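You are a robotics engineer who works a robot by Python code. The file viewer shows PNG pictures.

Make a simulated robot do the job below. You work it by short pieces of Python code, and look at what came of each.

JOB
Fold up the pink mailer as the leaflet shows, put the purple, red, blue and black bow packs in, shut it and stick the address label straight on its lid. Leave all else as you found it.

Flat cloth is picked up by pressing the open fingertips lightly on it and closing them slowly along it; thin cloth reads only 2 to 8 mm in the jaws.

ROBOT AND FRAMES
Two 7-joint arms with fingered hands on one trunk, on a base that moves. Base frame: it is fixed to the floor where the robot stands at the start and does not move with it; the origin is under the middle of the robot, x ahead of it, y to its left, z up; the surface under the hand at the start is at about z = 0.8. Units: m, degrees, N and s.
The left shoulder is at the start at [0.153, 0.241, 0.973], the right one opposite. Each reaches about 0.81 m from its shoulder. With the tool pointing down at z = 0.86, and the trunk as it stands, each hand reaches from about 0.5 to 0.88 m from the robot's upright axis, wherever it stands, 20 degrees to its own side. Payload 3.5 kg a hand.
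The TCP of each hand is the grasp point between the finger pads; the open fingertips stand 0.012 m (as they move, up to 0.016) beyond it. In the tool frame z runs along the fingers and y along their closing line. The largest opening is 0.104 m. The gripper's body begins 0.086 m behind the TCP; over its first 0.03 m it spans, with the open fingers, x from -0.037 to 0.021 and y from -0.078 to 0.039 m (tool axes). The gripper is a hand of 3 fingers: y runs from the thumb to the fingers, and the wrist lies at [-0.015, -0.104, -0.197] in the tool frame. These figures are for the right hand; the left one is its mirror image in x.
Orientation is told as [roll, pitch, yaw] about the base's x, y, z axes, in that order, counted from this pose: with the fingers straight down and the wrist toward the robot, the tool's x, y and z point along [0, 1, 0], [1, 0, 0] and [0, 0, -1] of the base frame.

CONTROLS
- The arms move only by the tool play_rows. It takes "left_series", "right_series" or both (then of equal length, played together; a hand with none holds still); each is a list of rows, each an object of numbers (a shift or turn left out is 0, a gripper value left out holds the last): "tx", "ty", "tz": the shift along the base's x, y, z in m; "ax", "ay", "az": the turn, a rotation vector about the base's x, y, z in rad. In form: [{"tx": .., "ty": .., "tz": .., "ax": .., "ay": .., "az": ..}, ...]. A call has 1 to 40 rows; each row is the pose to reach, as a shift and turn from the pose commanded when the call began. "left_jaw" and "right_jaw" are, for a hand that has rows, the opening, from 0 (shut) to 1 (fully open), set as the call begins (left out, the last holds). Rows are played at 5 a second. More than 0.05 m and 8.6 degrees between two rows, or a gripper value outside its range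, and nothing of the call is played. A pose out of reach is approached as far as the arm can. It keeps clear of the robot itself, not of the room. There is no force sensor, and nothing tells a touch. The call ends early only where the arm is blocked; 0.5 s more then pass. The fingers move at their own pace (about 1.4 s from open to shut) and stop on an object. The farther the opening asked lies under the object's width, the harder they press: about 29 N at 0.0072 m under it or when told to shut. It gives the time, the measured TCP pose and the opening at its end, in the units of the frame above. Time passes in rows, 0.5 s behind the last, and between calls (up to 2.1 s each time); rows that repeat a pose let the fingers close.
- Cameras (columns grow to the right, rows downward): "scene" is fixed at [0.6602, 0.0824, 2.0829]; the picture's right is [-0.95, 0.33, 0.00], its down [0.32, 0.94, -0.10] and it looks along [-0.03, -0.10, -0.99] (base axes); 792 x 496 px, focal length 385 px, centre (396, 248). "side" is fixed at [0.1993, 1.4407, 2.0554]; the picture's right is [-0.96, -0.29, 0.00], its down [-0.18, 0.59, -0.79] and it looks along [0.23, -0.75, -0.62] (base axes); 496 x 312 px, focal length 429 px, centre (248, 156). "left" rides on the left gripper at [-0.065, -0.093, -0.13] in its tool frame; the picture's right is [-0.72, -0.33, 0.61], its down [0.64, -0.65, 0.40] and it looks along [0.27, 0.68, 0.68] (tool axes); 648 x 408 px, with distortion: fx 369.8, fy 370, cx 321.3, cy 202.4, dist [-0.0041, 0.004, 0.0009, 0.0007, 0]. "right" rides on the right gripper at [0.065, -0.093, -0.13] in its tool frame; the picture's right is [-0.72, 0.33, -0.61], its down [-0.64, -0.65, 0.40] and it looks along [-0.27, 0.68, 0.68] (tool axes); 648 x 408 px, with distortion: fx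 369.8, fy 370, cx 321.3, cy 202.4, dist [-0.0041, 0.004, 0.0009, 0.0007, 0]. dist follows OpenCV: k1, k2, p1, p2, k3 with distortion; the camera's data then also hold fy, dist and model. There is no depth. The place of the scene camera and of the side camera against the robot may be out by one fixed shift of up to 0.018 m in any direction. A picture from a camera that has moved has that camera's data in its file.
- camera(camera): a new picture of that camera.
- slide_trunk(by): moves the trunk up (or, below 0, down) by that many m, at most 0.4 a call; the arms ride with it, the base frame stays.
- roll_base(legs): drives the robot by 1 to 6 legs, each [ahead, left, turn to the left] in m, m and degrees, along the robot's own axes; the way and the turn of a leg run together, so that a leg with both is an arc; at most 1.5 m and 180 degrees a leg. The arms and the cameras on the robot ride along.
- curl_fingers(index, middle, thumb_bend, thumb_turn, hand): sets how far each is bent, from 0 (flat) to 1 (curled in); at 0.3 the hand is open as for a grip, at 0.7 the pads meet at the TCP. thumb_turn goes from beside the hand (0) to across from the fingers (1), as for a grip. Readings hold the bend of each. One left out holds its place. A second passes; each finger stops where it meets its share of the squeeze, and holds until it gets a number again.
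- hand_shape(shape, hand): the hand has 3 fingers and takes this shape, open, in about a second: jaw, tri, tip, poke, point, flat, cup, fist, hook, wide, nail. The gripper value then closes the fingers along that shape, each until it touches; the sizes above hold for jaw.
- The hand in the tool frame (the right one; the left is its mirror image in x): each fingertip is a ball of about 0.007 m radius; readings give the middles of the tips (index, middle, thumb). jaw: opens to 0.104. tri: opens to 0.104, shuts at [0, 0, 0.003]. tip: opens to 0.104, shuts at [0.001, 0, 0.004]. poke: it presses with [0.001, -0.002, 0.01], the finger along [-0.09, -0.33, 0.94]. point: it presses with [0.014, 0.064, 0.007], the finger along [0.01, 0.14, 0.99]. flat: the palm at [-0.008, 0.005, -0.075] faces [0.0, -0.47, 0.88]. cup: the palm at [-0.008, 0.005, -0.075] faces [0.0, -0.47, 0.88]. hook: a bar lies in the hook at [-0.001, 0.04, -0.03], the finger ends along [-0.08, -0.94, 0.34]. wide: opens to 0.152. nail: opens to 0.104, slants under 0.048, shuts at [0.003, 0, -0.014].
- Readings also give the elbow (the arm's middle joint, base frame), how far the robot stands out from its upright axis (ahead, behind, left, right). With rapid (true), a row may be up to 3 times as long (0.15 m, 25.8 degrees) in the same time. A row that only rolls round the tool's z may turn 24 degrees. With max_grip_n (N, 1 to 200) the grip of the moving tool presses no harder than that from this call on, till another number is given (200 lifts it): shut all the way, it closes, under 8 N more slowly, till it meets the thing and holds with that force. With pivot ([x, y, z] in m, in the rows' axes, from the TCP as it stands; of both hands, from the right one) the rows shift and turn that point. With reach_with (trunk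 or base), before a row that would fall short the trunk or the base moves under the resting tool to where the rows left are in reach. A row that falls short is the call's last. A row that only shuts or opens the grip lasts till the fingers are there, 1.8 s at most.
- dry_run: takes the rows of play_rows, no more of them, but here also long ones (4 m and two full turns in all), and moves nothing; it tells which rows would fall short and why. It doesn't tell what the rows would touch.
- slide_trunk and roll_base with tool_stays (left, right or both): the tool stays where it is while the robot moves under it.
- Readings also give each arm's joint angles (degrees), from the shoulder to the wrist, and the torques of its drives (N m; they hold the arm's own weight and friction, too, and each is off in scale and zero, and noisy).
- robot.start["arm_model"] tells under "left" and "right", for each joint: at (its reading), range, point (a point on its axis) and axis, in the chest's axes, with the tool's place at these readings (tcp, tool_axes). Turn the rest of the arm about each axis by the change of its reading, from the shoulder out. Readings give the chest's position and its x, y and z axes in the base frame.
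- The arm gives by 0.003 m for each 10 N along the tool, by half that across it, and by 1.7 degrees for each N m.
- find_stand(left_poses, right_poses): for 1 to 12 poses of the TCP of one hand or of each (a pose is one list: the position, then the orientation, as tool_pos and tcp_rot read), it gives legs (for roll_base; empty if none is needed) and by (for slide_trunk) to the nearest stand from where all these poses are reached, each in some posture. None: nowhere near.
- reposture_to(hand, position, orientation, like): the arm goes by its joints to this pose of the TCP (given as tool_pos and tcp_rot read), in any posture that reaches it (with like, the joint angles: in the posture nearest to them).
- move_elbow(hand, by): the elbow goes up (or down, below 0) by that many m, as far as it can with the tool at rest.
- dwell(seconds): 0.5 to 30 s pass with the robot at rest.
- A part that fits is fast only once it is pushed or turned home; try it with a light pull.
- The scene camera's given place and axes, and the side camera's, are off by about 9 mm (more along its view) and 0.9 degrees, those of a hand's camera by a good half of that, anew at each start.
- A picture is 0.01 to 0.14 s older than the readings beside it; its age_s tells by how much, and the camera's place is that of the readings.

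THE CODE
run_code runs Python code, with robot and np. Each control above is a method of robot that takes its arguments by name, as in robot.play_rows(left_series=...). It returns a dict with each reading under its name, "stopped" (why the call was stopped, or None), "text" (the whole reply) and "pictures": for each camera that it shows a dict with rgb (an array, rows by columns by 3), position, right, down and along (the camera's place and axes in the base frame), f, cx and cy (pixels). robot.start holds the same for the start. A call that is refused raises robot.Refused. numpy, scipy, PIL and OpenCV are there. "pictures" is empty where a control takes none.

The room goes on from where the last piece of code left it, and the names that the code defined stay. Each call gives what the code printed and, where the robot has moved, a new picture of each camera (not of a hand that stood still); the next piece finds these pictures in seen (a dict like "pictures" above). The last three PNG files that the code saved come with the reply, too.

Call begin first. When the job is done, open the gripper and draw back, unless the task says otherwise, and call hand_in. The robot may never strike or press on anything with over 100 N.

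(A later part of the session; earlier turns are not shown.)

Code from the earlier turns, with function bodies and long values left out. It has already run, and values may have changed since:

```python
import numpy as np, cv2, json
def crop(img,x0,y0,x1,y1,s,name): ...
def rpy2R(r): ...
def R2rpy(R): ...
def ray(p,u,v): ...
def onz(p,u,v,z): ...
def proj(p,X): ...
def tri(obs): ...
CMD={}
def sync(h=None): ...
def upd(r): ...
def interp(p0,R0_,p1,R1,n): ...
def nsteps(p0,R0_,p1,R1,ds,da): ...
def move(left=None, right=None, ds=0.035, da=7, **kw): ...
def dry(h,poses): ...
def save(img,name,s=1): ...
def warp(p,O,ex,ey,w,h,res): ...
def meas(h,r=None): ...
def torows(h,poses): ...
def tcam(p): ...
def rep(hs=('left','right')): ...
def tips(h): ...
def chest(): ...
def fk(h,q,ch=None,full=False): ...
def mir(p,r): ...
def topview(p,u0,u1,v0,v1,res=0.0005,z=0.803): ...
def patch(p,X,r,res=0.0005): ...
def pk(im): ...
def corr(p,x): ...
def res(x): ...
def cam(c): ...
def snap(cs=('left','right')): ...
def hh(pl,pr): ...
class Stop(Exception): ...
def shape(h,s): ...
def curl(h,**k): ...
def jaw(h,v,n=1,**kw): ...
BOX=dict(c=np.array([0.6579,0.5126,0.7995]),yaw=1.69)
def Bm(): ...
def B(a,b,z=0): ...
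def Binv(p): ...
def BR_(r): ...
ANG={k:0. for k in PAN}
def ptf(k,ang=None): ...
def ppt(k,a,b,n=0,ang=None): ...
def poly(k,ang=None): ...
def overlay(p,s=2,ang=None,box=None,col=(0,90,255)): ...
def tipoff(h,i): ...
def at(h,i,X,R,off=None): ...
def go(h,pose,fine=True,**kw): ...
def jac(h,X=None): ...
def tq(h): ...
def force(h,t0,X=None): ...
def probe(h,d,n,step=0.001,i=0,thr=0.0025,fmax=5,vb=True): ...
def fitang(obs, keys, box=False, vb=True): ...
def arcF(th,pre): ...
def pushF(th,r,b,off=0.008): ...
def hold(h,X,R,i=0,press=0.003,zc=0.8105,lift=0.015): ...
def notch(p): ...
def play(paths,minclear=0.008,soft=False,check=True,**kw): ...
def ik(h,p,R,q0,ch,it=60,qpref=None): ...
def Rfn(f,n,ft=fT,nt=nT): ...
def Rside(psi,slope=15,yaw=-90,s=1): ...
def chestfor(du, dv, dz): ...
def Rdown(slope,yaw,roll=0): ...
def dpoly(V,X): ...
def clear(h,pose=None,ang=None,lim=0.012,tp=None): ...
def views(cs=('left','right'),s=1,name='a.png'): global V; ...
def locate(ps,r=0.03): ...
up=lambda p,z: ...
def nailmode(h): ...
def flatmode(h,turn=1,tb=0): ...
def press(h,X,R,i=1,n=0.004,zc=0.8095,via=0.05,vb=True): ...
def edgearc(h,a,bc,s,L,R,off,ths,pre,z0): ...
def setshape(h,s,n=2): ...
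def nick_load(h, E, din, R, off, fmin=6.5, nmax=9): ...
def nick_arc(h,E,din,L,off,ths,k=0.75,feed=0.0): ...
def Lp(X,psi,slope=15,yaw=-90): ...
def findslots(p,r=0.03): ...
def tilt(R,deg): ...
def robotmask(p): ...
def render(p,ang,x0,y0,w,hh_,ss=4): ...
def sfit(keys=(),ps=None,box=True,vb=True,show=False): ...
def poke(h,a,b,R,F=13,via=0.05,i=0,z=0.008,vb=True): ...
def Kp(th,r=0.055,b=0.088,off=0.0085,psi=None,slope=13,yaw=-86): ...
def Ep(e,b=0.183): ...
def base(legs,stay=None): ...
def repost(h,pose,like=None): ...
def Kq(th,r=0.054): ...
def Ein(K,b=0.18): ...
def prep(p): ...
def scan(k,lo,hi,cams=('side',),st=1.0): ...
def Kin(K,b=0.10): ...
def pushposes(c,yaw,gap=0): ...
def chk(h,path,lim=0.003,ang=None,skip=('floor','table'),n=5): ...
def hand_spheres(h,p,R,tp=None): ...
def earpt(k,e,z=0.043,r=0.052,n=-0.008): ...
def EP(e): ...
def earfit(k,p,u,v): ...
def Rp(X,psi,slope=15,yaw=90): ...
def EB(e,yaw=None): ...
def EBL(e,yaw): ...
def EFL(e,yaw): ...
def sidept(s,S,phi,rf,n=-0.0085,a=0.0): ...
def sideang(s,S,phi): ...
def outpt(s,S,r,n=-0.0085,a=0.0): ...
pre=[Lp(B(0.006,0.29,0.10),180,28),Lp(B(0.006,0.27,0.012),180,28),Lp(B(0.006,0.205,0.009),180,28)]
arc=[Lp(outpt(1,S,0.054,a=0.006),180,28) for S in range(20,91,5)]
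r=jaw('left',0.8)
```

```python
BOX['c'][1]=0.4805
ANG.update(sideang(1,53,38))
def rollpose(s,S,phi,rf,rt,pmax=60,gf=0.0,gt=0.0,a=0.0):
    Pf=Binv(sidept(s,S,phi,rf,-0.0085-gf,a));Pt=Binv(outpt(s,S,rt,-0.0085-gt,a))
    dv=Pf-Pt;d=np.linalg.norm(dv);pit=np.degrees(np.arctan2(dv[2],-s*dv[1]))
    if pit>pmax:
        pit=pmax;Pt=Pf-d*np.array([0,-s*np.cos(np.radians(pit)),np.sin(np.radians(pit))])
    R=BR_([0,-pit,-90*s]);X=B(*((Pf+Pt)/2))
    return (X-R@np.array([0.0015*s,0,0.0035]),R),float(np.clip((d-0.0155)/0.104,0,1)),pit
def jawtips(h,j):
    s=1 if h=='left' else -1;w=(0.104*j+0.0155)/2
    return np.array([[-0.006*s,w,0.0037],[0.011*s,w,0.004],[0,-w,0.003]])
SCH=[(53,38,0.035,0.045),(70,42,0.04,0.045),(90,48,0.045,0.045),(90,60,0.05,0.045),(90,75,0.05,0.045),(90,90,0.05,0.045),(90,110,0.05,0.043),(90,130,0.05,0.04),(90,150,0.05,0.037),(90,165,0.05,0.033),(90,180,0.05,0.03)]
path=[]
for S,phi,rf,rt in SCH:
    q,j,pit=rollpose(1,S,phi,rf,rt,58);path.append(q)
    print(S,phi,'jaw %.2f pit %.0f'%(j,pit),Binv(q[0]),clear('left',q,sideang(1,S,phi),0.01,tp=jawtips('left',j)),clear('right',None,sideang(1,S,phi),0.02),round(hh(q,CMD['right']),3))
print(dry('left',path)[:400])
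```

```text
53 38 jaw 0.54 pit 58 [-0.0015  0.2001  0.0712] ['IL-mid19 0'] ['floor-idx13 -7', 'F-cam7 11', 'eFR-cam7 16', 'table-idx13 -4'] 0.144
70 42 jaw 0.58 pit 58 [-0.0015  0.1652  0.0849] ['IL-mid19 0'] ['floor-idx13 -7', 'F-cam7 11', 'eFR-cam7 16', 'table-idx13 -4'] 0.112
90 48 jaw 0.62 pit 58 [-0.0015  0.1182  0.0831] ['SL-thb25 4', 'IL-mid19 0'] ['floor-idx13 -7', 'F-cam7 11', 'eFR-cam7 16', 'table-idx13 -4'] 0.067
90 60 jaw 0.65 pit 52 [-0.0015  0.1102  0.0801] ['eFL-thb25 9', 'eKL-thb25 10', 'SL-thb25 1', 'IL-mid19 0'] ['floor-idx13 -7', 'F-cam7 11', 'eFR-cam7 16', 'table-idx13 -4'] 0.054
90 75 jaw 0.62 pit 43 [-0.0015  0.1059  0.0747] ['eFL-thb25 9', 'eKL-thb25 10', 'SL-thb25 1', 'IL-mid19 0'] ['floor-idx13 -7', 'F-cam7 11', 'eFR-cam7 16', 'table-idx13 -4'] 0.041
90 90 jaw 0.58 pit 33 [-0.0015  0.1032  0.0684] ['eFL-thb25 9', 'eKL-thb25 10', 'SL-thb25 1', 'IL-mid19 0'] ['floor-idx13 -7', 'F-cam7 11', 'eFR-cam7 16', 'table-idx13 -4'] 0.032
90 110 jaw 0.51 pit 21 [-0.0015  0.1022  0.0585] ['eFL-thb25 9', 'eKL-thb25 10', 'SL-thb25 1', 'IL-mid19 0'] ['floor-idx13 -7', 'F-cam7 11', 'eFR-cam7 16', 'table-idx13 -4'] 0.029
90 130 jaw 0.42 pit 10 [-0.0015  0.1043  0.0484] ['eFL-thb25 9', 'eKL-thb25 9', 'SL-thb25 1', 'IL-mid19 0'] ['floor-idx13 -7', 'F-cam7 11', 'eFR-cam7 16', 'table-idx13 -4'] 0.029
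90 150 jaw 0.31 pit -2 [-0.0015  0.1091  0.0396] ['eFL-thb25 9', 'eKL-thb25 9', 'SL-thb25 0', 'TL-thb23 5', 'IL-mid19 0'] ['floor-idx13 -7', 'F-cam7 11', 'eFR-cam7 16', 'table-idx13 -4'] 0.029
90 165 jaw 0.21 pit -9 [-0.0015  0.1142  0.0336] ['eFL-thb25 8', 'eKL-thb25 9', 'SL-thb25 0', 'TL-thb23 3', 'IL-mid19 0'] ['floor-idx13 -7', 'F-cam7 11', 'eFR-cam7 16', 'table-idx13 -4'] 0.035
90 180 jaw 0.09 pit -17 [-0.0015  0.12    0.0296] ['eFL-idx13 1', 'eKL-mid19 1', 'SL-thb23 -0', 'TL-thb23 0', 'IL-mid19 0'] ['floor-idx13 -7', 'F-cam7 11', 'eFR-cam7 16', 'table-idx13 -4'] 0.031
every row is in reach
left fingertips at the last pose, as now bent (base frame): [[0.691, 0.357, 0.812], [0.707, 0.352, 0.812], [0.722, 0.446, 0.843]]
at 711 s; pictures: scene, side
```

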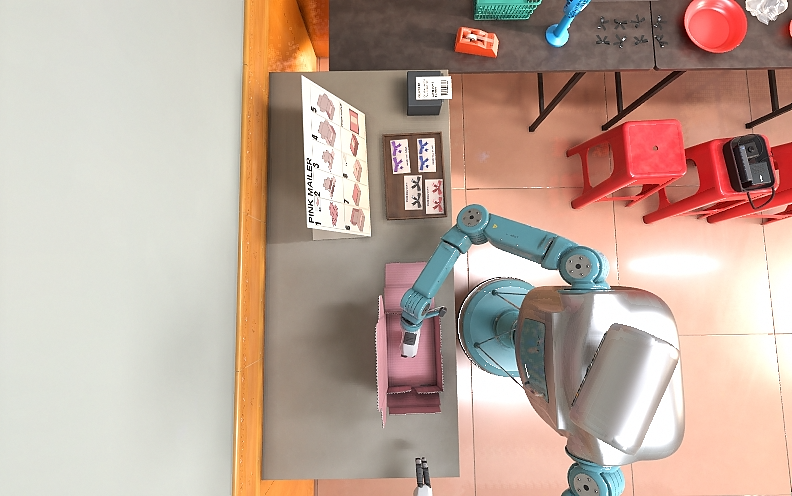

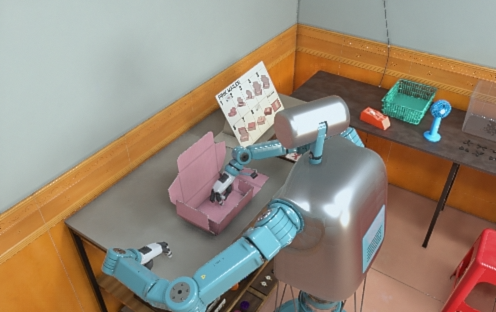

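```python
def rollstep(h,S,phi,rf,rt,pmax=58,vb=True,**kw):
    s=1 if h=='left' else -1
    q,j,pit=rollpose(s,S,phi,rf,rt,pmax,**kw)
    r=move(**{h:q,h+'_jaw':j},ds=0.004,da=2.5)
    ANG.update(sideang(s,S,phi))
    t=tips(h)
    if vb: print(S,phi,'j %.2f'%j,'F',Binv((t[0]+t[1])/2).round(4),'want',Binv(sidept(s,S,phi,rf)).round(4)[1:],'T',Binv(t[2]).round(4),'want',Binv(outpt(s,S,rt)).round(4)[1:])
q,j,pit=rollpose(1,53,38,0.035,0.045,58)
pre=(q[0]+Bm()@np.array([0,0.035,0.01]),q[1])
jaw('left',j)
if chk('left',[(CMD['left'][0]+np.array([0,-0.05,0.03]),None or CMD['left'][1]),pre]):
    go('left',[(CMD['left'][0]+np.array([0,-0.05,0.03]),CMD['left'][1]),pre])
    go('left',(q[0]+Bm()@np.array([0,0.01,0.0]),q[1]))
    for x in [(53,38,0.035,0.045),(62,40,0.038,0.045),(71,42,0.04,0.045),(80,45,0.042,0.045),(89,48,0.045,0.045),(90,60,0.05,0.047),(90,70,0.05,0.048),(90,80,0.05,0.048),(90,90,0.05,0.048)]:
        rollstep('left',*x)
    views()
```

```text
left contacts {} | every row is in reach
53 38 j 0.54 F [0.0014 0.1802 0.0982] want [0.1782 0.0997] T [-0.0009  0.219   0.039 ] want [0.1584 0.0308]
62 40 j 0.57 F [0.0014 0.1598 0.1077] want [0.1599 0.1099] T [-0.0012  0.1995  0.0472] want [0.1531 0.0357]
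71 42 j 0.58 F [0.0011 0.1399 0.1149] want [0.1401 0.1157] T [-0.0028  0.1806  0.05  ] want [0.1472 0.0398]
80 45 j 0.60 F [0.001  0.1189 0.1167] want [0.1184 0.1175] T [-0.0022  0.1602  0.0519] want [0.1407 0.0428]
89 48 j 0.62 F [0.0022 0.0961 0.114 ] want [0.0959 0.1158] T [-0.0001  0.1387  0.0463] want [0.1338 0.0448]
90 60 j 0.64 F [0.0005 0.084  0.1109] want [0.0819 0.1109] T [-0.0019  0.1342  0.0483] want [0.133 0.047]
90 70 j 0.61 F [0.0014 0.0763 0.1043] want [0.0764 0.1033] T [-0.0004  0.1335  0.0492] want [0.133 0.048]
90 80 j 0.59 F [0.0011 0.0767 0.0939] want [0.0722 0.0949] T [-0.0012  0.1339  0.051 ] want [0.133 0.048]
90 90 j 0.56 F [0.0019 0.0713 0.084 ] want [0.0696 0.0859] T [-0.0006  0.1332  0.0482] want [0.133 0.048]
at 728 s; pictures: scene, left, side, a.png
```

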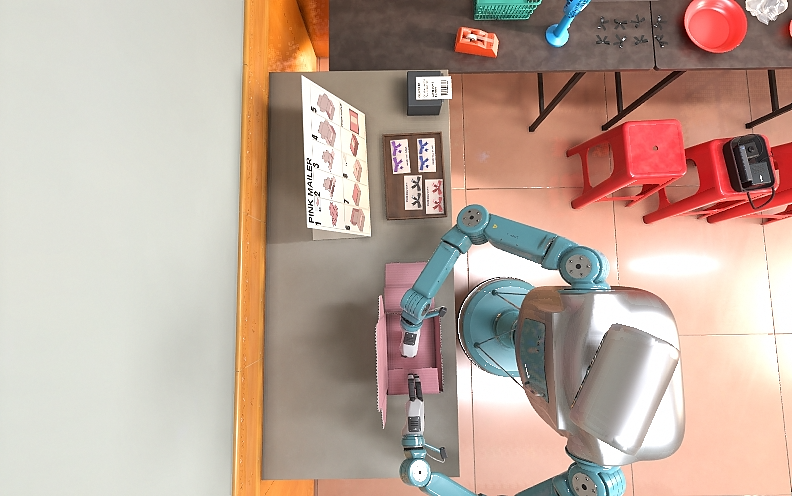

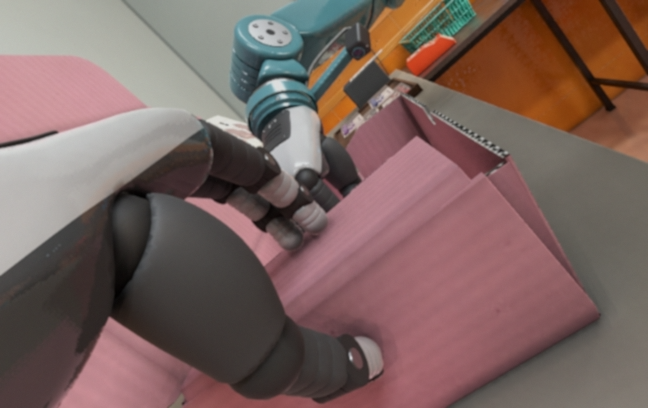

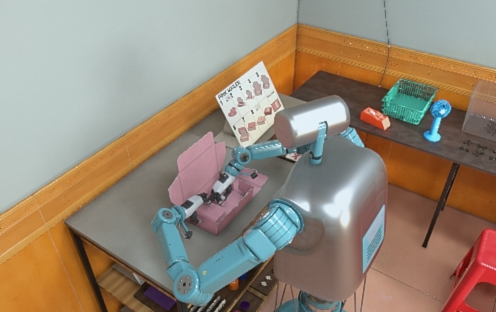

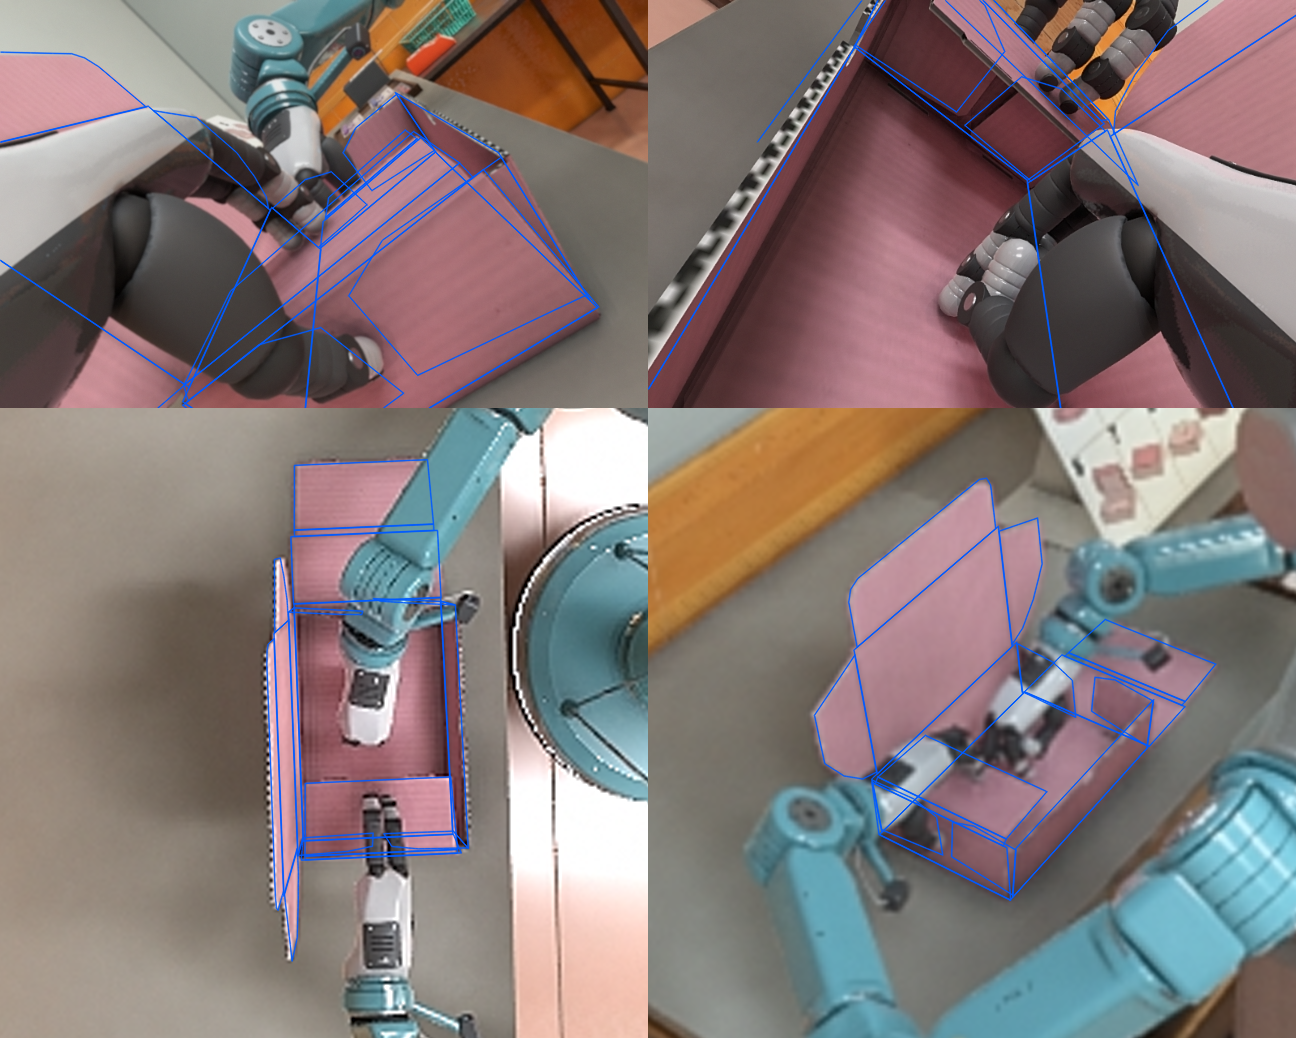

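```python
for x in [(90,100,0.05,0.048),(90,110,0.05,0.048),(90,120,0.05,0.047),(90,130,0.05,0.046),(90,140,0.049,0.044),(90,150,0.047,0.042),(90,160,0.045,0.040)]:
    rollstep('left',*x)
views()
```

```text
90 100 j 0.53 F [0.0024 0.072  0.0757] want [0.0684 0.0767] T [-0.0014  0.1329  0.0499] want [0.133 0.048]
90 110 j 0.50 F [0.0019 0.0696 0.0679] want [0.0689 0.0674] T [-0.002   0.1339  0.0501] want [0.133 0.048]
90 120 j 0.46 F [0.0019 0.0741 0.0575] want [0.0709 0.0584] T [-0.0017  0.1318  0.0475] want [0.133 0.047]
90 130 j 0.42 F [0.0015 0.075  0.0512] want [0.0744 0.0498] T [-0.0008  0.1321  0.0484] want [0.133 0.046]
90 140 j 0.36 F [0.0014 0.0869 0.0469] want [0.0799 0.0428] T [-0.0013  0.1344  0.0477] want [0.133 0.044]
90 150 j 0.30 F [0.0015 0.0888 0.04  ] want [0.0869 0.0379] T [-0.001   0.1301  0.0448] want [0.133 0.042]
90 160 j 0.23 F [0.0013 0.0966 0.0381] want [0.0942 0.0343] T [-0.0005  0.1333  0.0443] want [0.133 0.04 ]
at 735 s; pictures: scene, left, side, a.png
```

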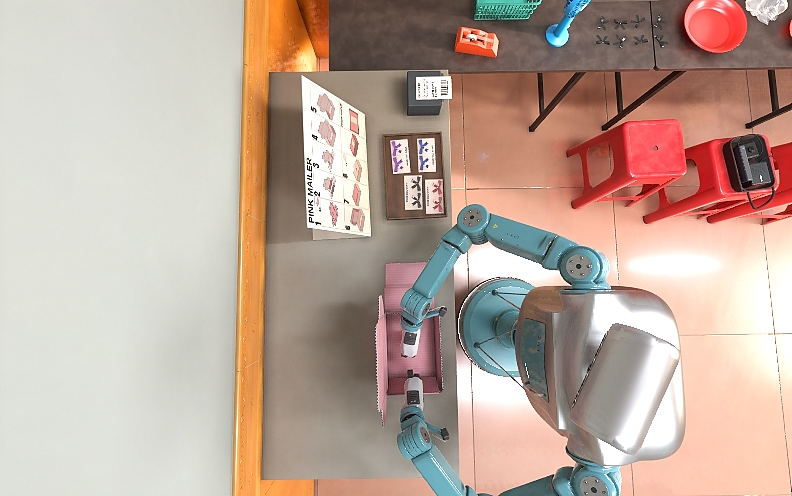

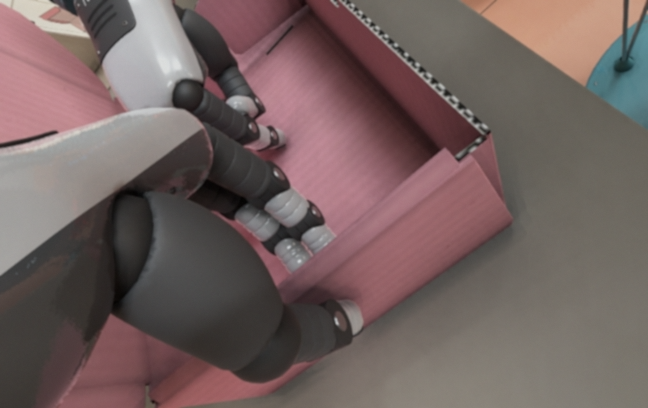

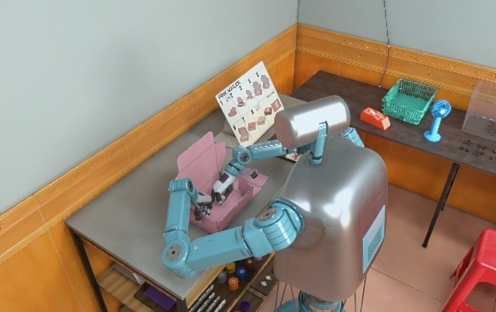

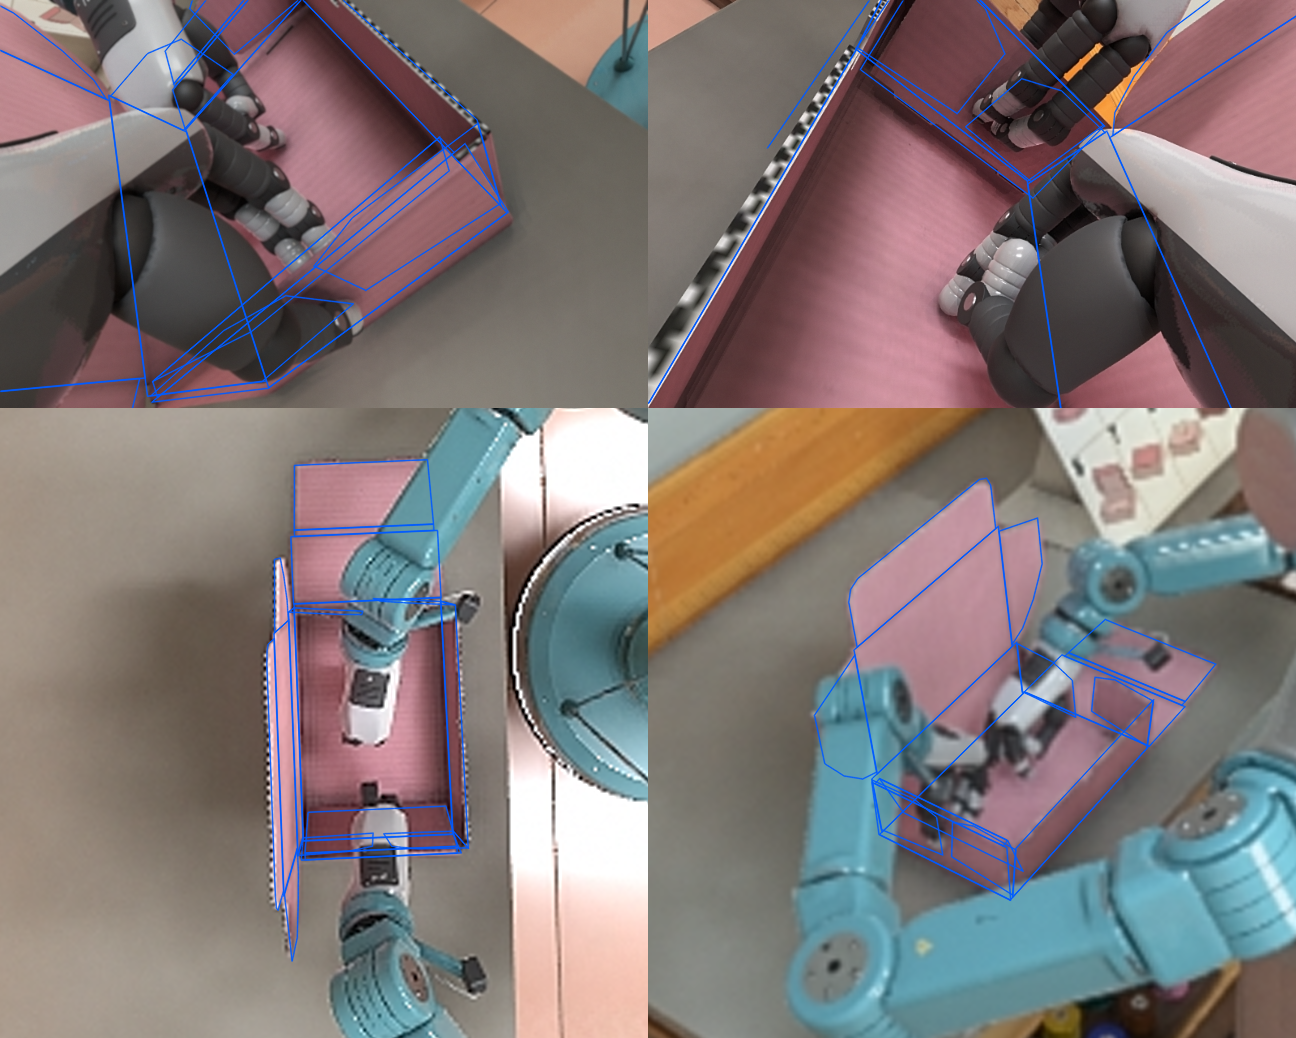

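```python
for x in [(90,167,0.045,0.036),(90,174,0.045,0.033),(90,180,0.045,0.030)]:
    rollstep('left',*x)
r=jaw('left',0.0,max_grip_n=20);r=jaw('left',0.0)
print(r['left_fingertips'],r['left_bend']);rep()
t=tips('left');print([Binv(x) for x in t])
views()
save(V['right']['rgb'],'b.png',2)
```

```text
90 167 j 0.18 F [0.0022 0.0979 0.0387] want [0.0991 0.0314] T [-0.001   0.1328  0.0438] want [0.133 0.036]
90 174 j 0.13 F [0.0028 0.1008 0.0369] want [0.1044 0.029 ] T [-0.0008  0.133   0.0413] want [0.133 0.033]
90 180 j 0.08 F [0.0021 0.1017 0.0374] want [0.109  0.0275] T [-0.0004  0.1324  0.042 ] want [0.133 0.03 ]
[[-0.0058, 0.0155, 0.0029], [0.0114, 0.0169, 0.0032], [0.0, -0.0154, 0.0015]] [0.64, 0.63, 0.62, 1.0]
left pos [0.5481 0.5978 0.8424] rpy [  0.5   5.1 -87.2] gap 0.0213 err [ 0.0016 -0.0031  0.0087] aerr [-0.8 -0.5 -0.2] 
   q [66.0, 38.1, -61.9, 99.1, 83.1, -72.6, -37.0] elb [0.3635 0.8877 1.0173] bend [0.64, 0.63, 0.62, 1.0]
right pos [0.5628 0.4714 0.8106] rpy [ -0.2 -11.2  78.9] gap 0.0 err [ 0.0014 -0.0022  0.0092] aerr [ 0.2 -0.2 -0.2] 
   q [61.0, 30.3, -67.0, 94.7, 78.3, -49.0, -29.1] elb [0.3799 0.1093 0.9828] bend [0.75, 0.93, 1.0, 1.0]
[array([-0.0059,  0.1023,  0.0366]), array([0.0113, 0.1009, 0.0363]), array([0.    , 0.1329, 0.0408])]
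at 739 s; pictures: scene, left, side, a.png, b.png
```

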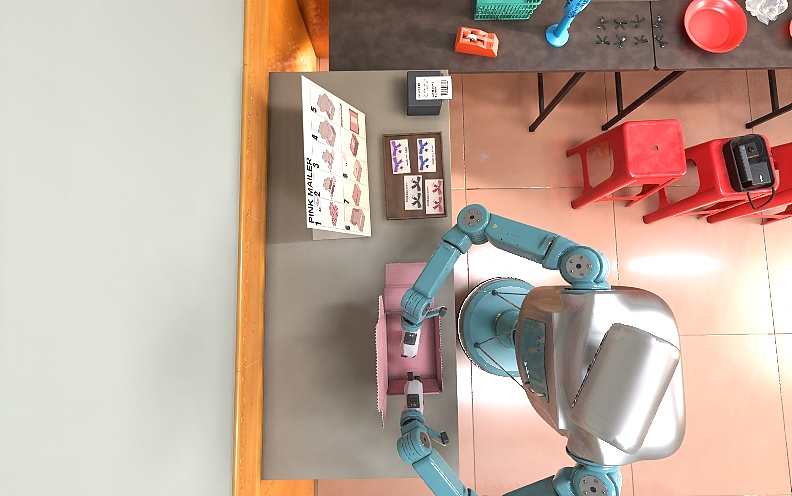

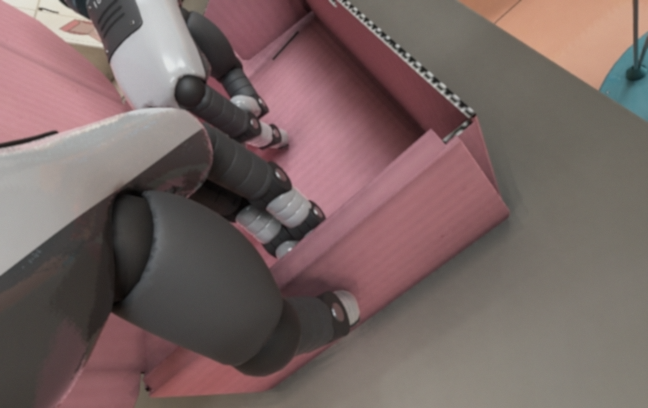

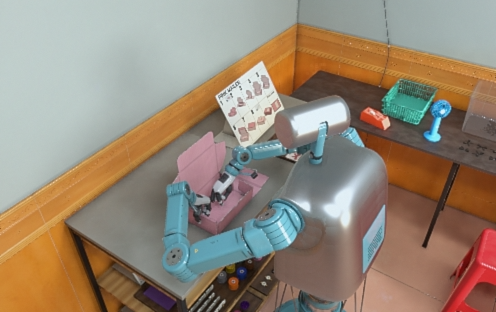

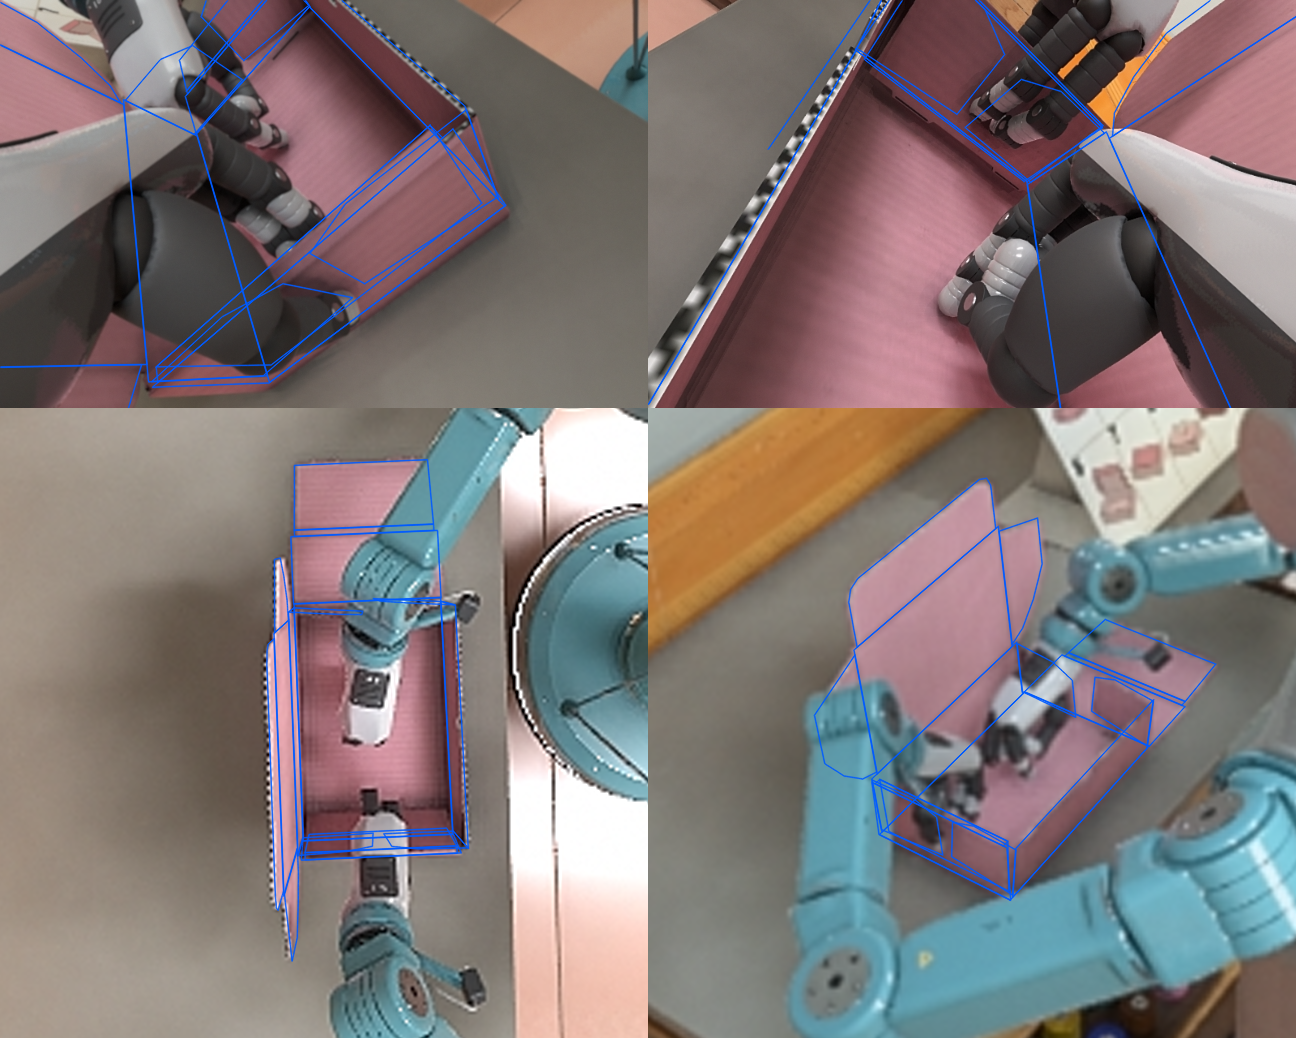

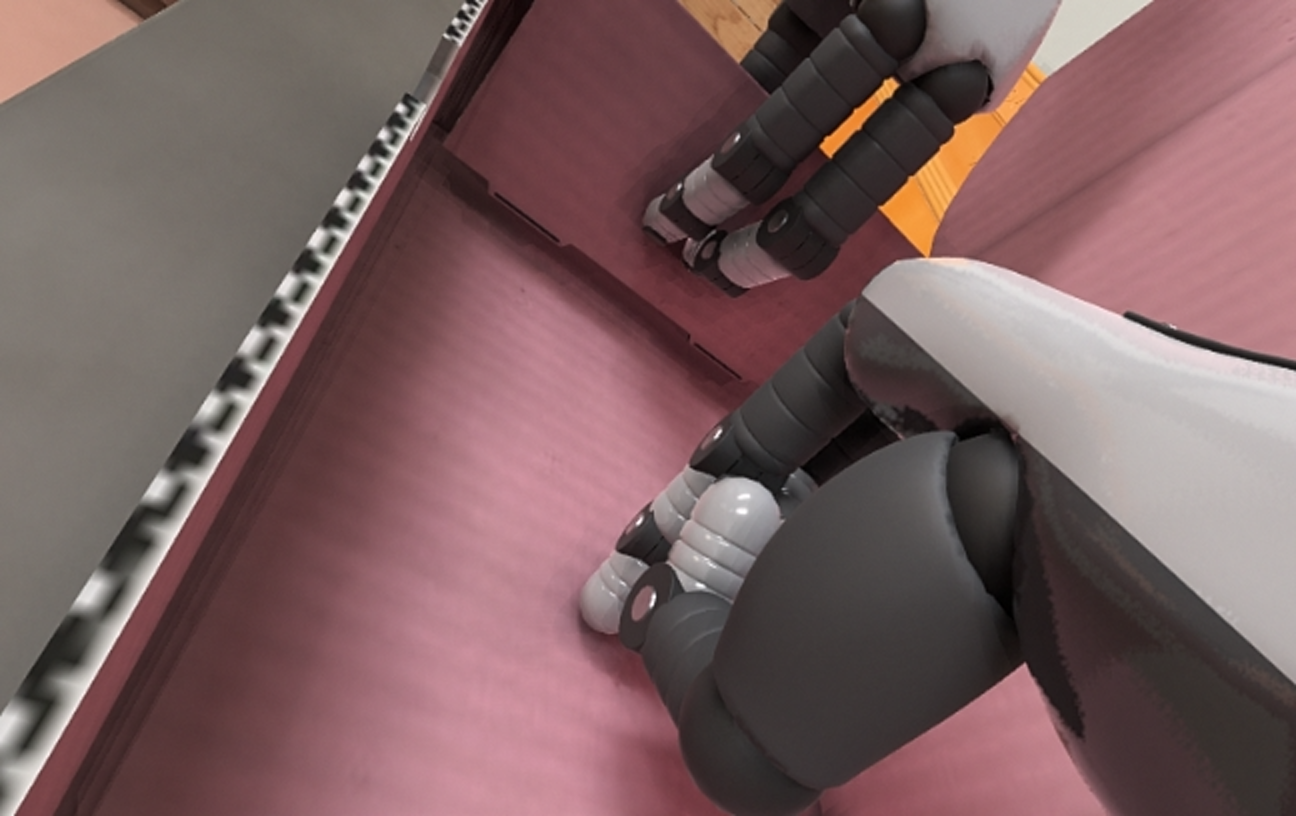

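```python
m=meas('left')
for dz in (0.0,0.003,0.003):
    tgt=(np.r_[CMD['left'][0][:2],m[0][2]] if dz==0 else CMD['left'][0]+[0,0,dz])
    r=move(left=(tgt,None),ds=0.003,left_jaw=0.0,max_grip_n=200)
    t=tips('left');print([Binv(x) for x in t],r['left_fingertips'],(meas('left')[0]-CMD['left'][0]).round(4))
V=snap();save(V['right']['rgb'],'b.png',2)
```

```text
[array([-0.0067,  0.102 ,  0.0372]), array([0.0107, 0.0998, 0.0384]), array([0.0003, 0.1318, 0.0424])] [[-0.0065, 0.0162, 0.0044], [0.0109, 0.0183, 0.003], [0.0004, -0.0139, 0.002]] [ 0.0015 -0.0028  0.0022]
[array([-0.007 ,  0.1024,  0.0372]), array([0.0102, 0.1012, 0.0379]), array([-0.0002,  0.1332,  0.0419])] [[-0.0063, 0.0172, 0.0038], [0.0109, 0.0183, 0.003], [0.0004, -0.0139, 0.002]] [ 0.0009 -0.0014 -0.0013]
[array([-0.0046,  0.1071,  0.0383]), array([0.0118, 0.1059, 0.0383]), array([0.0002, 0.1353, 0.0429])] [[-0.0059, 0.015, 0.0038], [0.0105, 0.0162, 0.0036], [-0.0011, -0.0135, 0.0019]] [ 0.0027  0.0011 -0.0034]
at 741 s; pictures: scene, left, side, b.png
```

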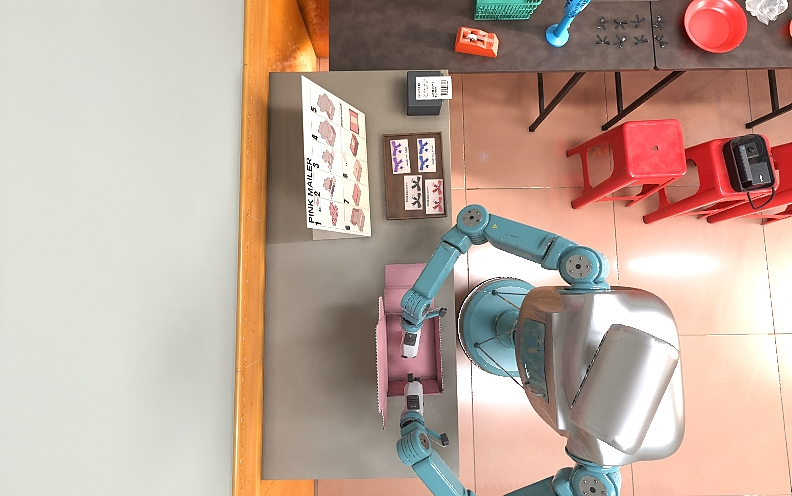

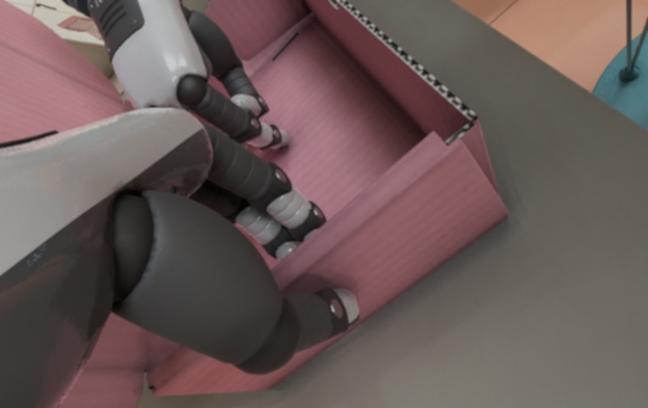

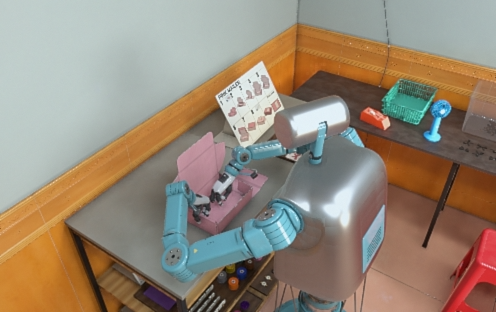

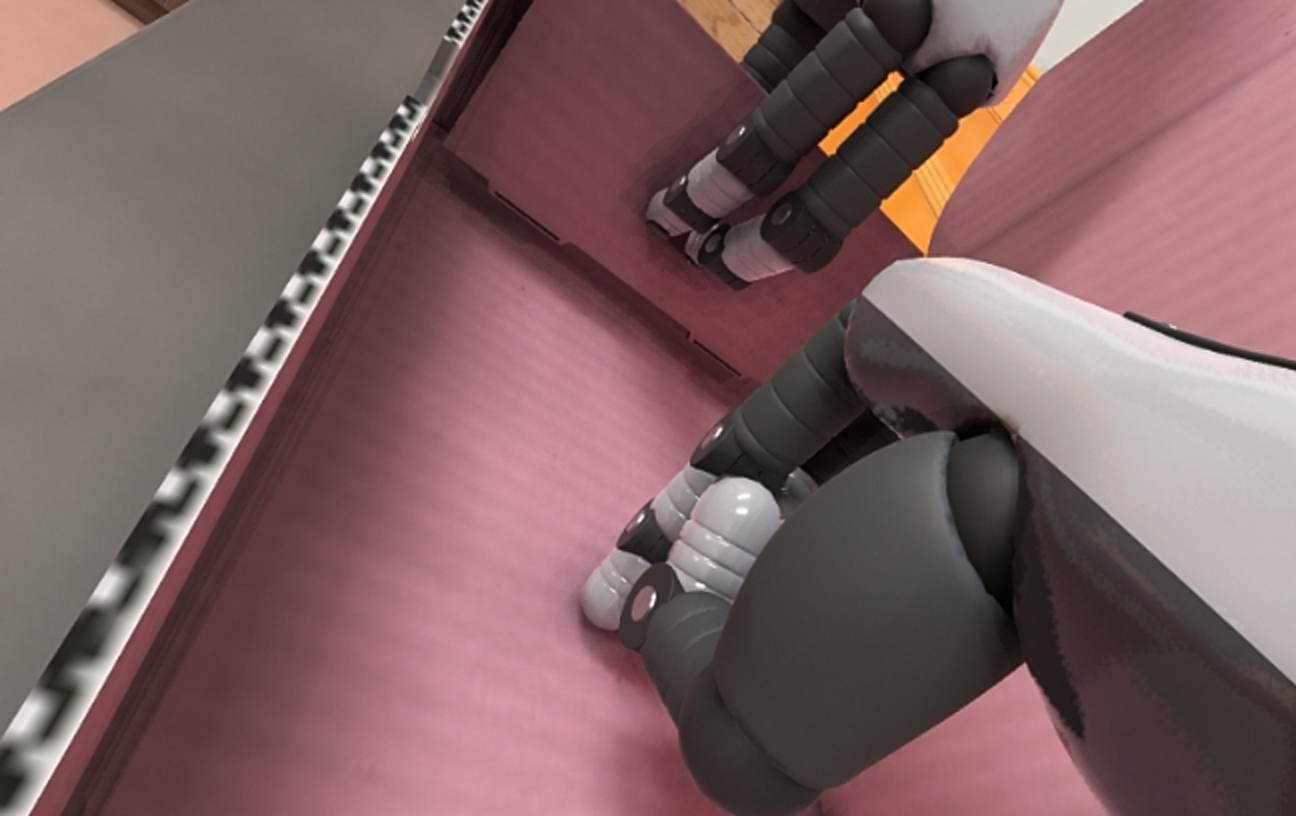

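```python
BOX['c'][1]+=0.0015
for x in [(90,163,0.04,0.042),(90,158,0.046,0.038),(90,158,0.053,0.03),(90,158,0.060,0.023),(90,158,0.062,0.019)]:
    rollstep('left',*x)
print((meas('left')[0]-CMD['left'][0]).round(4))
V=snap();save(np.vstack([V['right']['rgb'],V['left']['rgb']]),'b.png',1.5)
```

```text
90 163 j 0.19 F [0.0027 0.0978 0.0382] want [0.0978 0.0378] T [-0.0003  0.1357  0.0434] want [0.133 0.042]
90 158 j 0.24 F [0.0026 0.0947 0.0349] want [0.0925 0.0344] T [0.0004 0.1352 0.0394] want [0.133 0.038]
90 158 j 0.27 F [0.0021 0.0926 0.0288] want [0.0899 0.0279] T [0.0004 0.1355 0.0313] want [0.133 0.03 ]
90 158 j 0.29 F [0.0022 0.0909 0.0216] want [0.0873 0.0214] T [-0.0002  0.1339  0.0255] want [0.133 0.023]
90 158 j 0.30 F [0.0025 0.0907 0.0204] want [0.0865 0.0195] T [0.     0.1348 0.0202] want [0.133 0.019]
[0.0015 0.0009 0.0012]
at 746 s; pictures: scene, left, side, b.png
```

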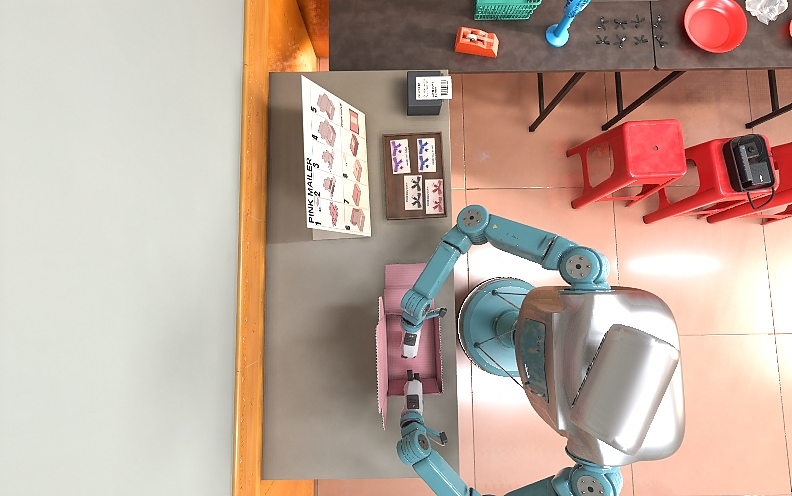

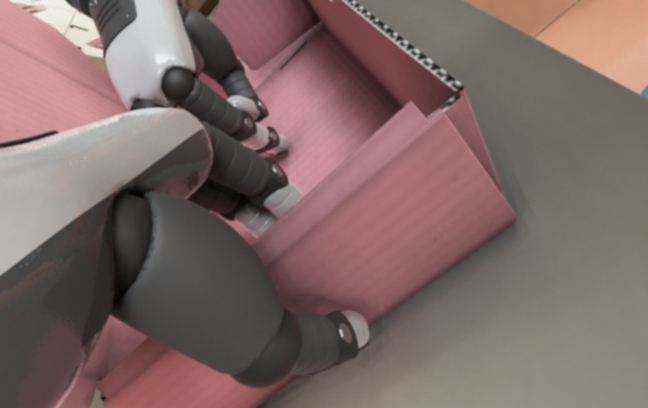

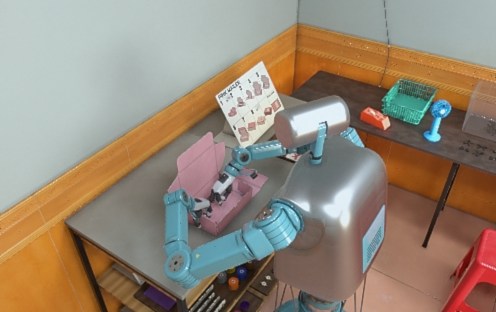

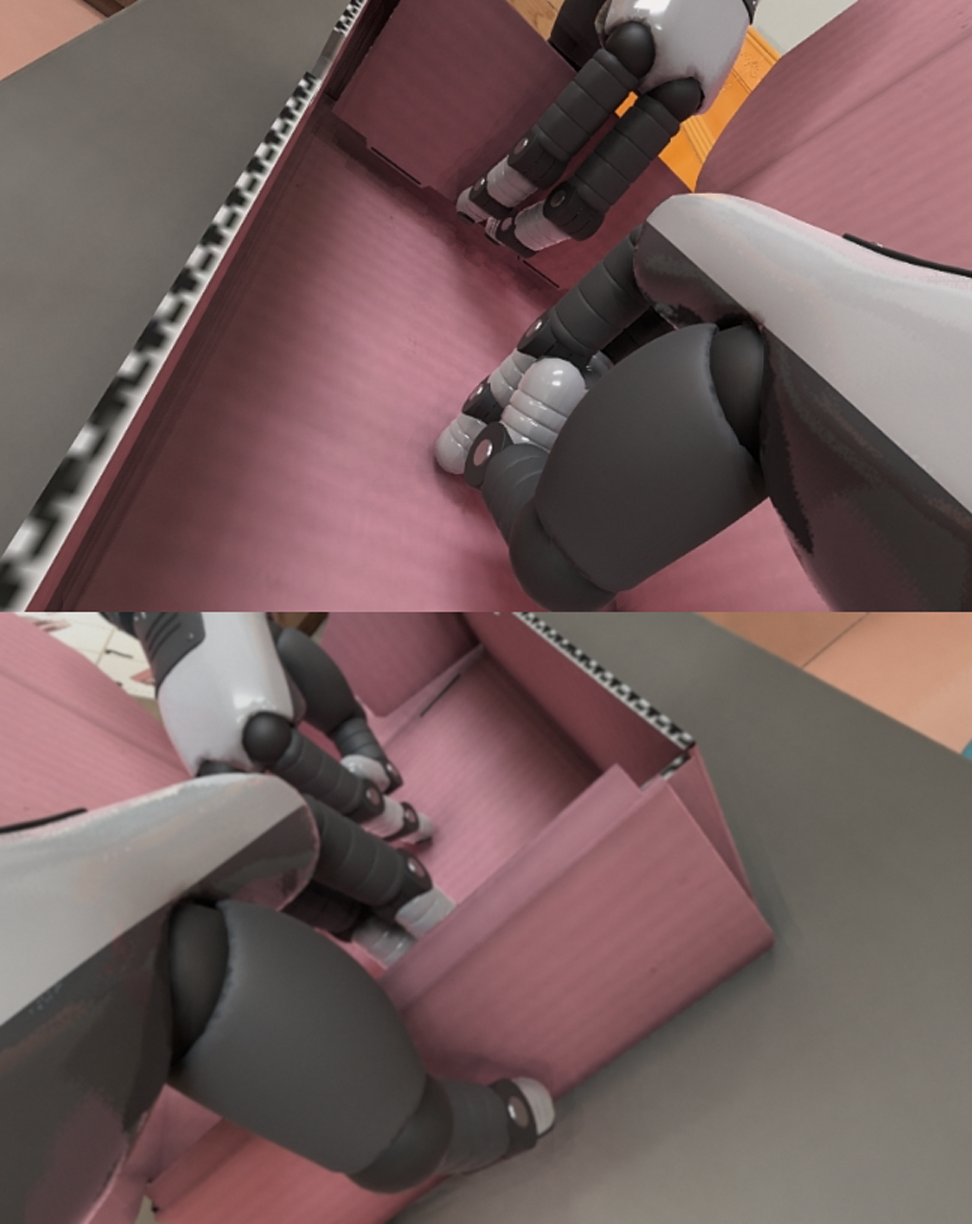

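```python
R0=BR_([0,0,-90])
for j,b,z in [(0.22,0.114,0.020),(0.12,0.118,0.020),(0.0,0.120,0.020),(0.0,0.121,0.021)]:
    r=move(left=(B(0,b,z),R0),ds=0.002,left_jaw=j)
    t=tips('left');print([Binv(x) for x in t],(meas('left')[0]-CMD['left'][0]).round(4))
V=snap();save(np.vstack([V['right']['rgb'],V['left']['rgb']]),'b.png',1.5)
```

```text
[array([-0.0131,  0.1191,  0.0182]), array([-0.0121,  0.1014,  0.0188]), array([0.0151, 0.1141, 0.0192])] [ 0.0004 -0.0006  0.0014]
[array([-0.0122,  0.1223,  0.0161]), array([-0.0112,  0.1046,  0.0163]), array([0.0104, 0.1174, 0.0174])] [-0.0005 -0.0015 -0.0008]
[array([-0.0076,  0.1229,  0.0177]), array([-0.0084,  0.1092,  0.0175]), array([0.01  , 0.119 , 0.0199])] [ 0.0012 -0.0002  0.0009]
[array([-0.0065,  0.132 ,  0.0175]), array([-0.0056,  0.1113,  0.0172]), array([0.0112, 0.1233, 0.0175])] [ 0.002   0.001  -0.0009]
at 750 s; pictures: scene, left, side, b.png
```

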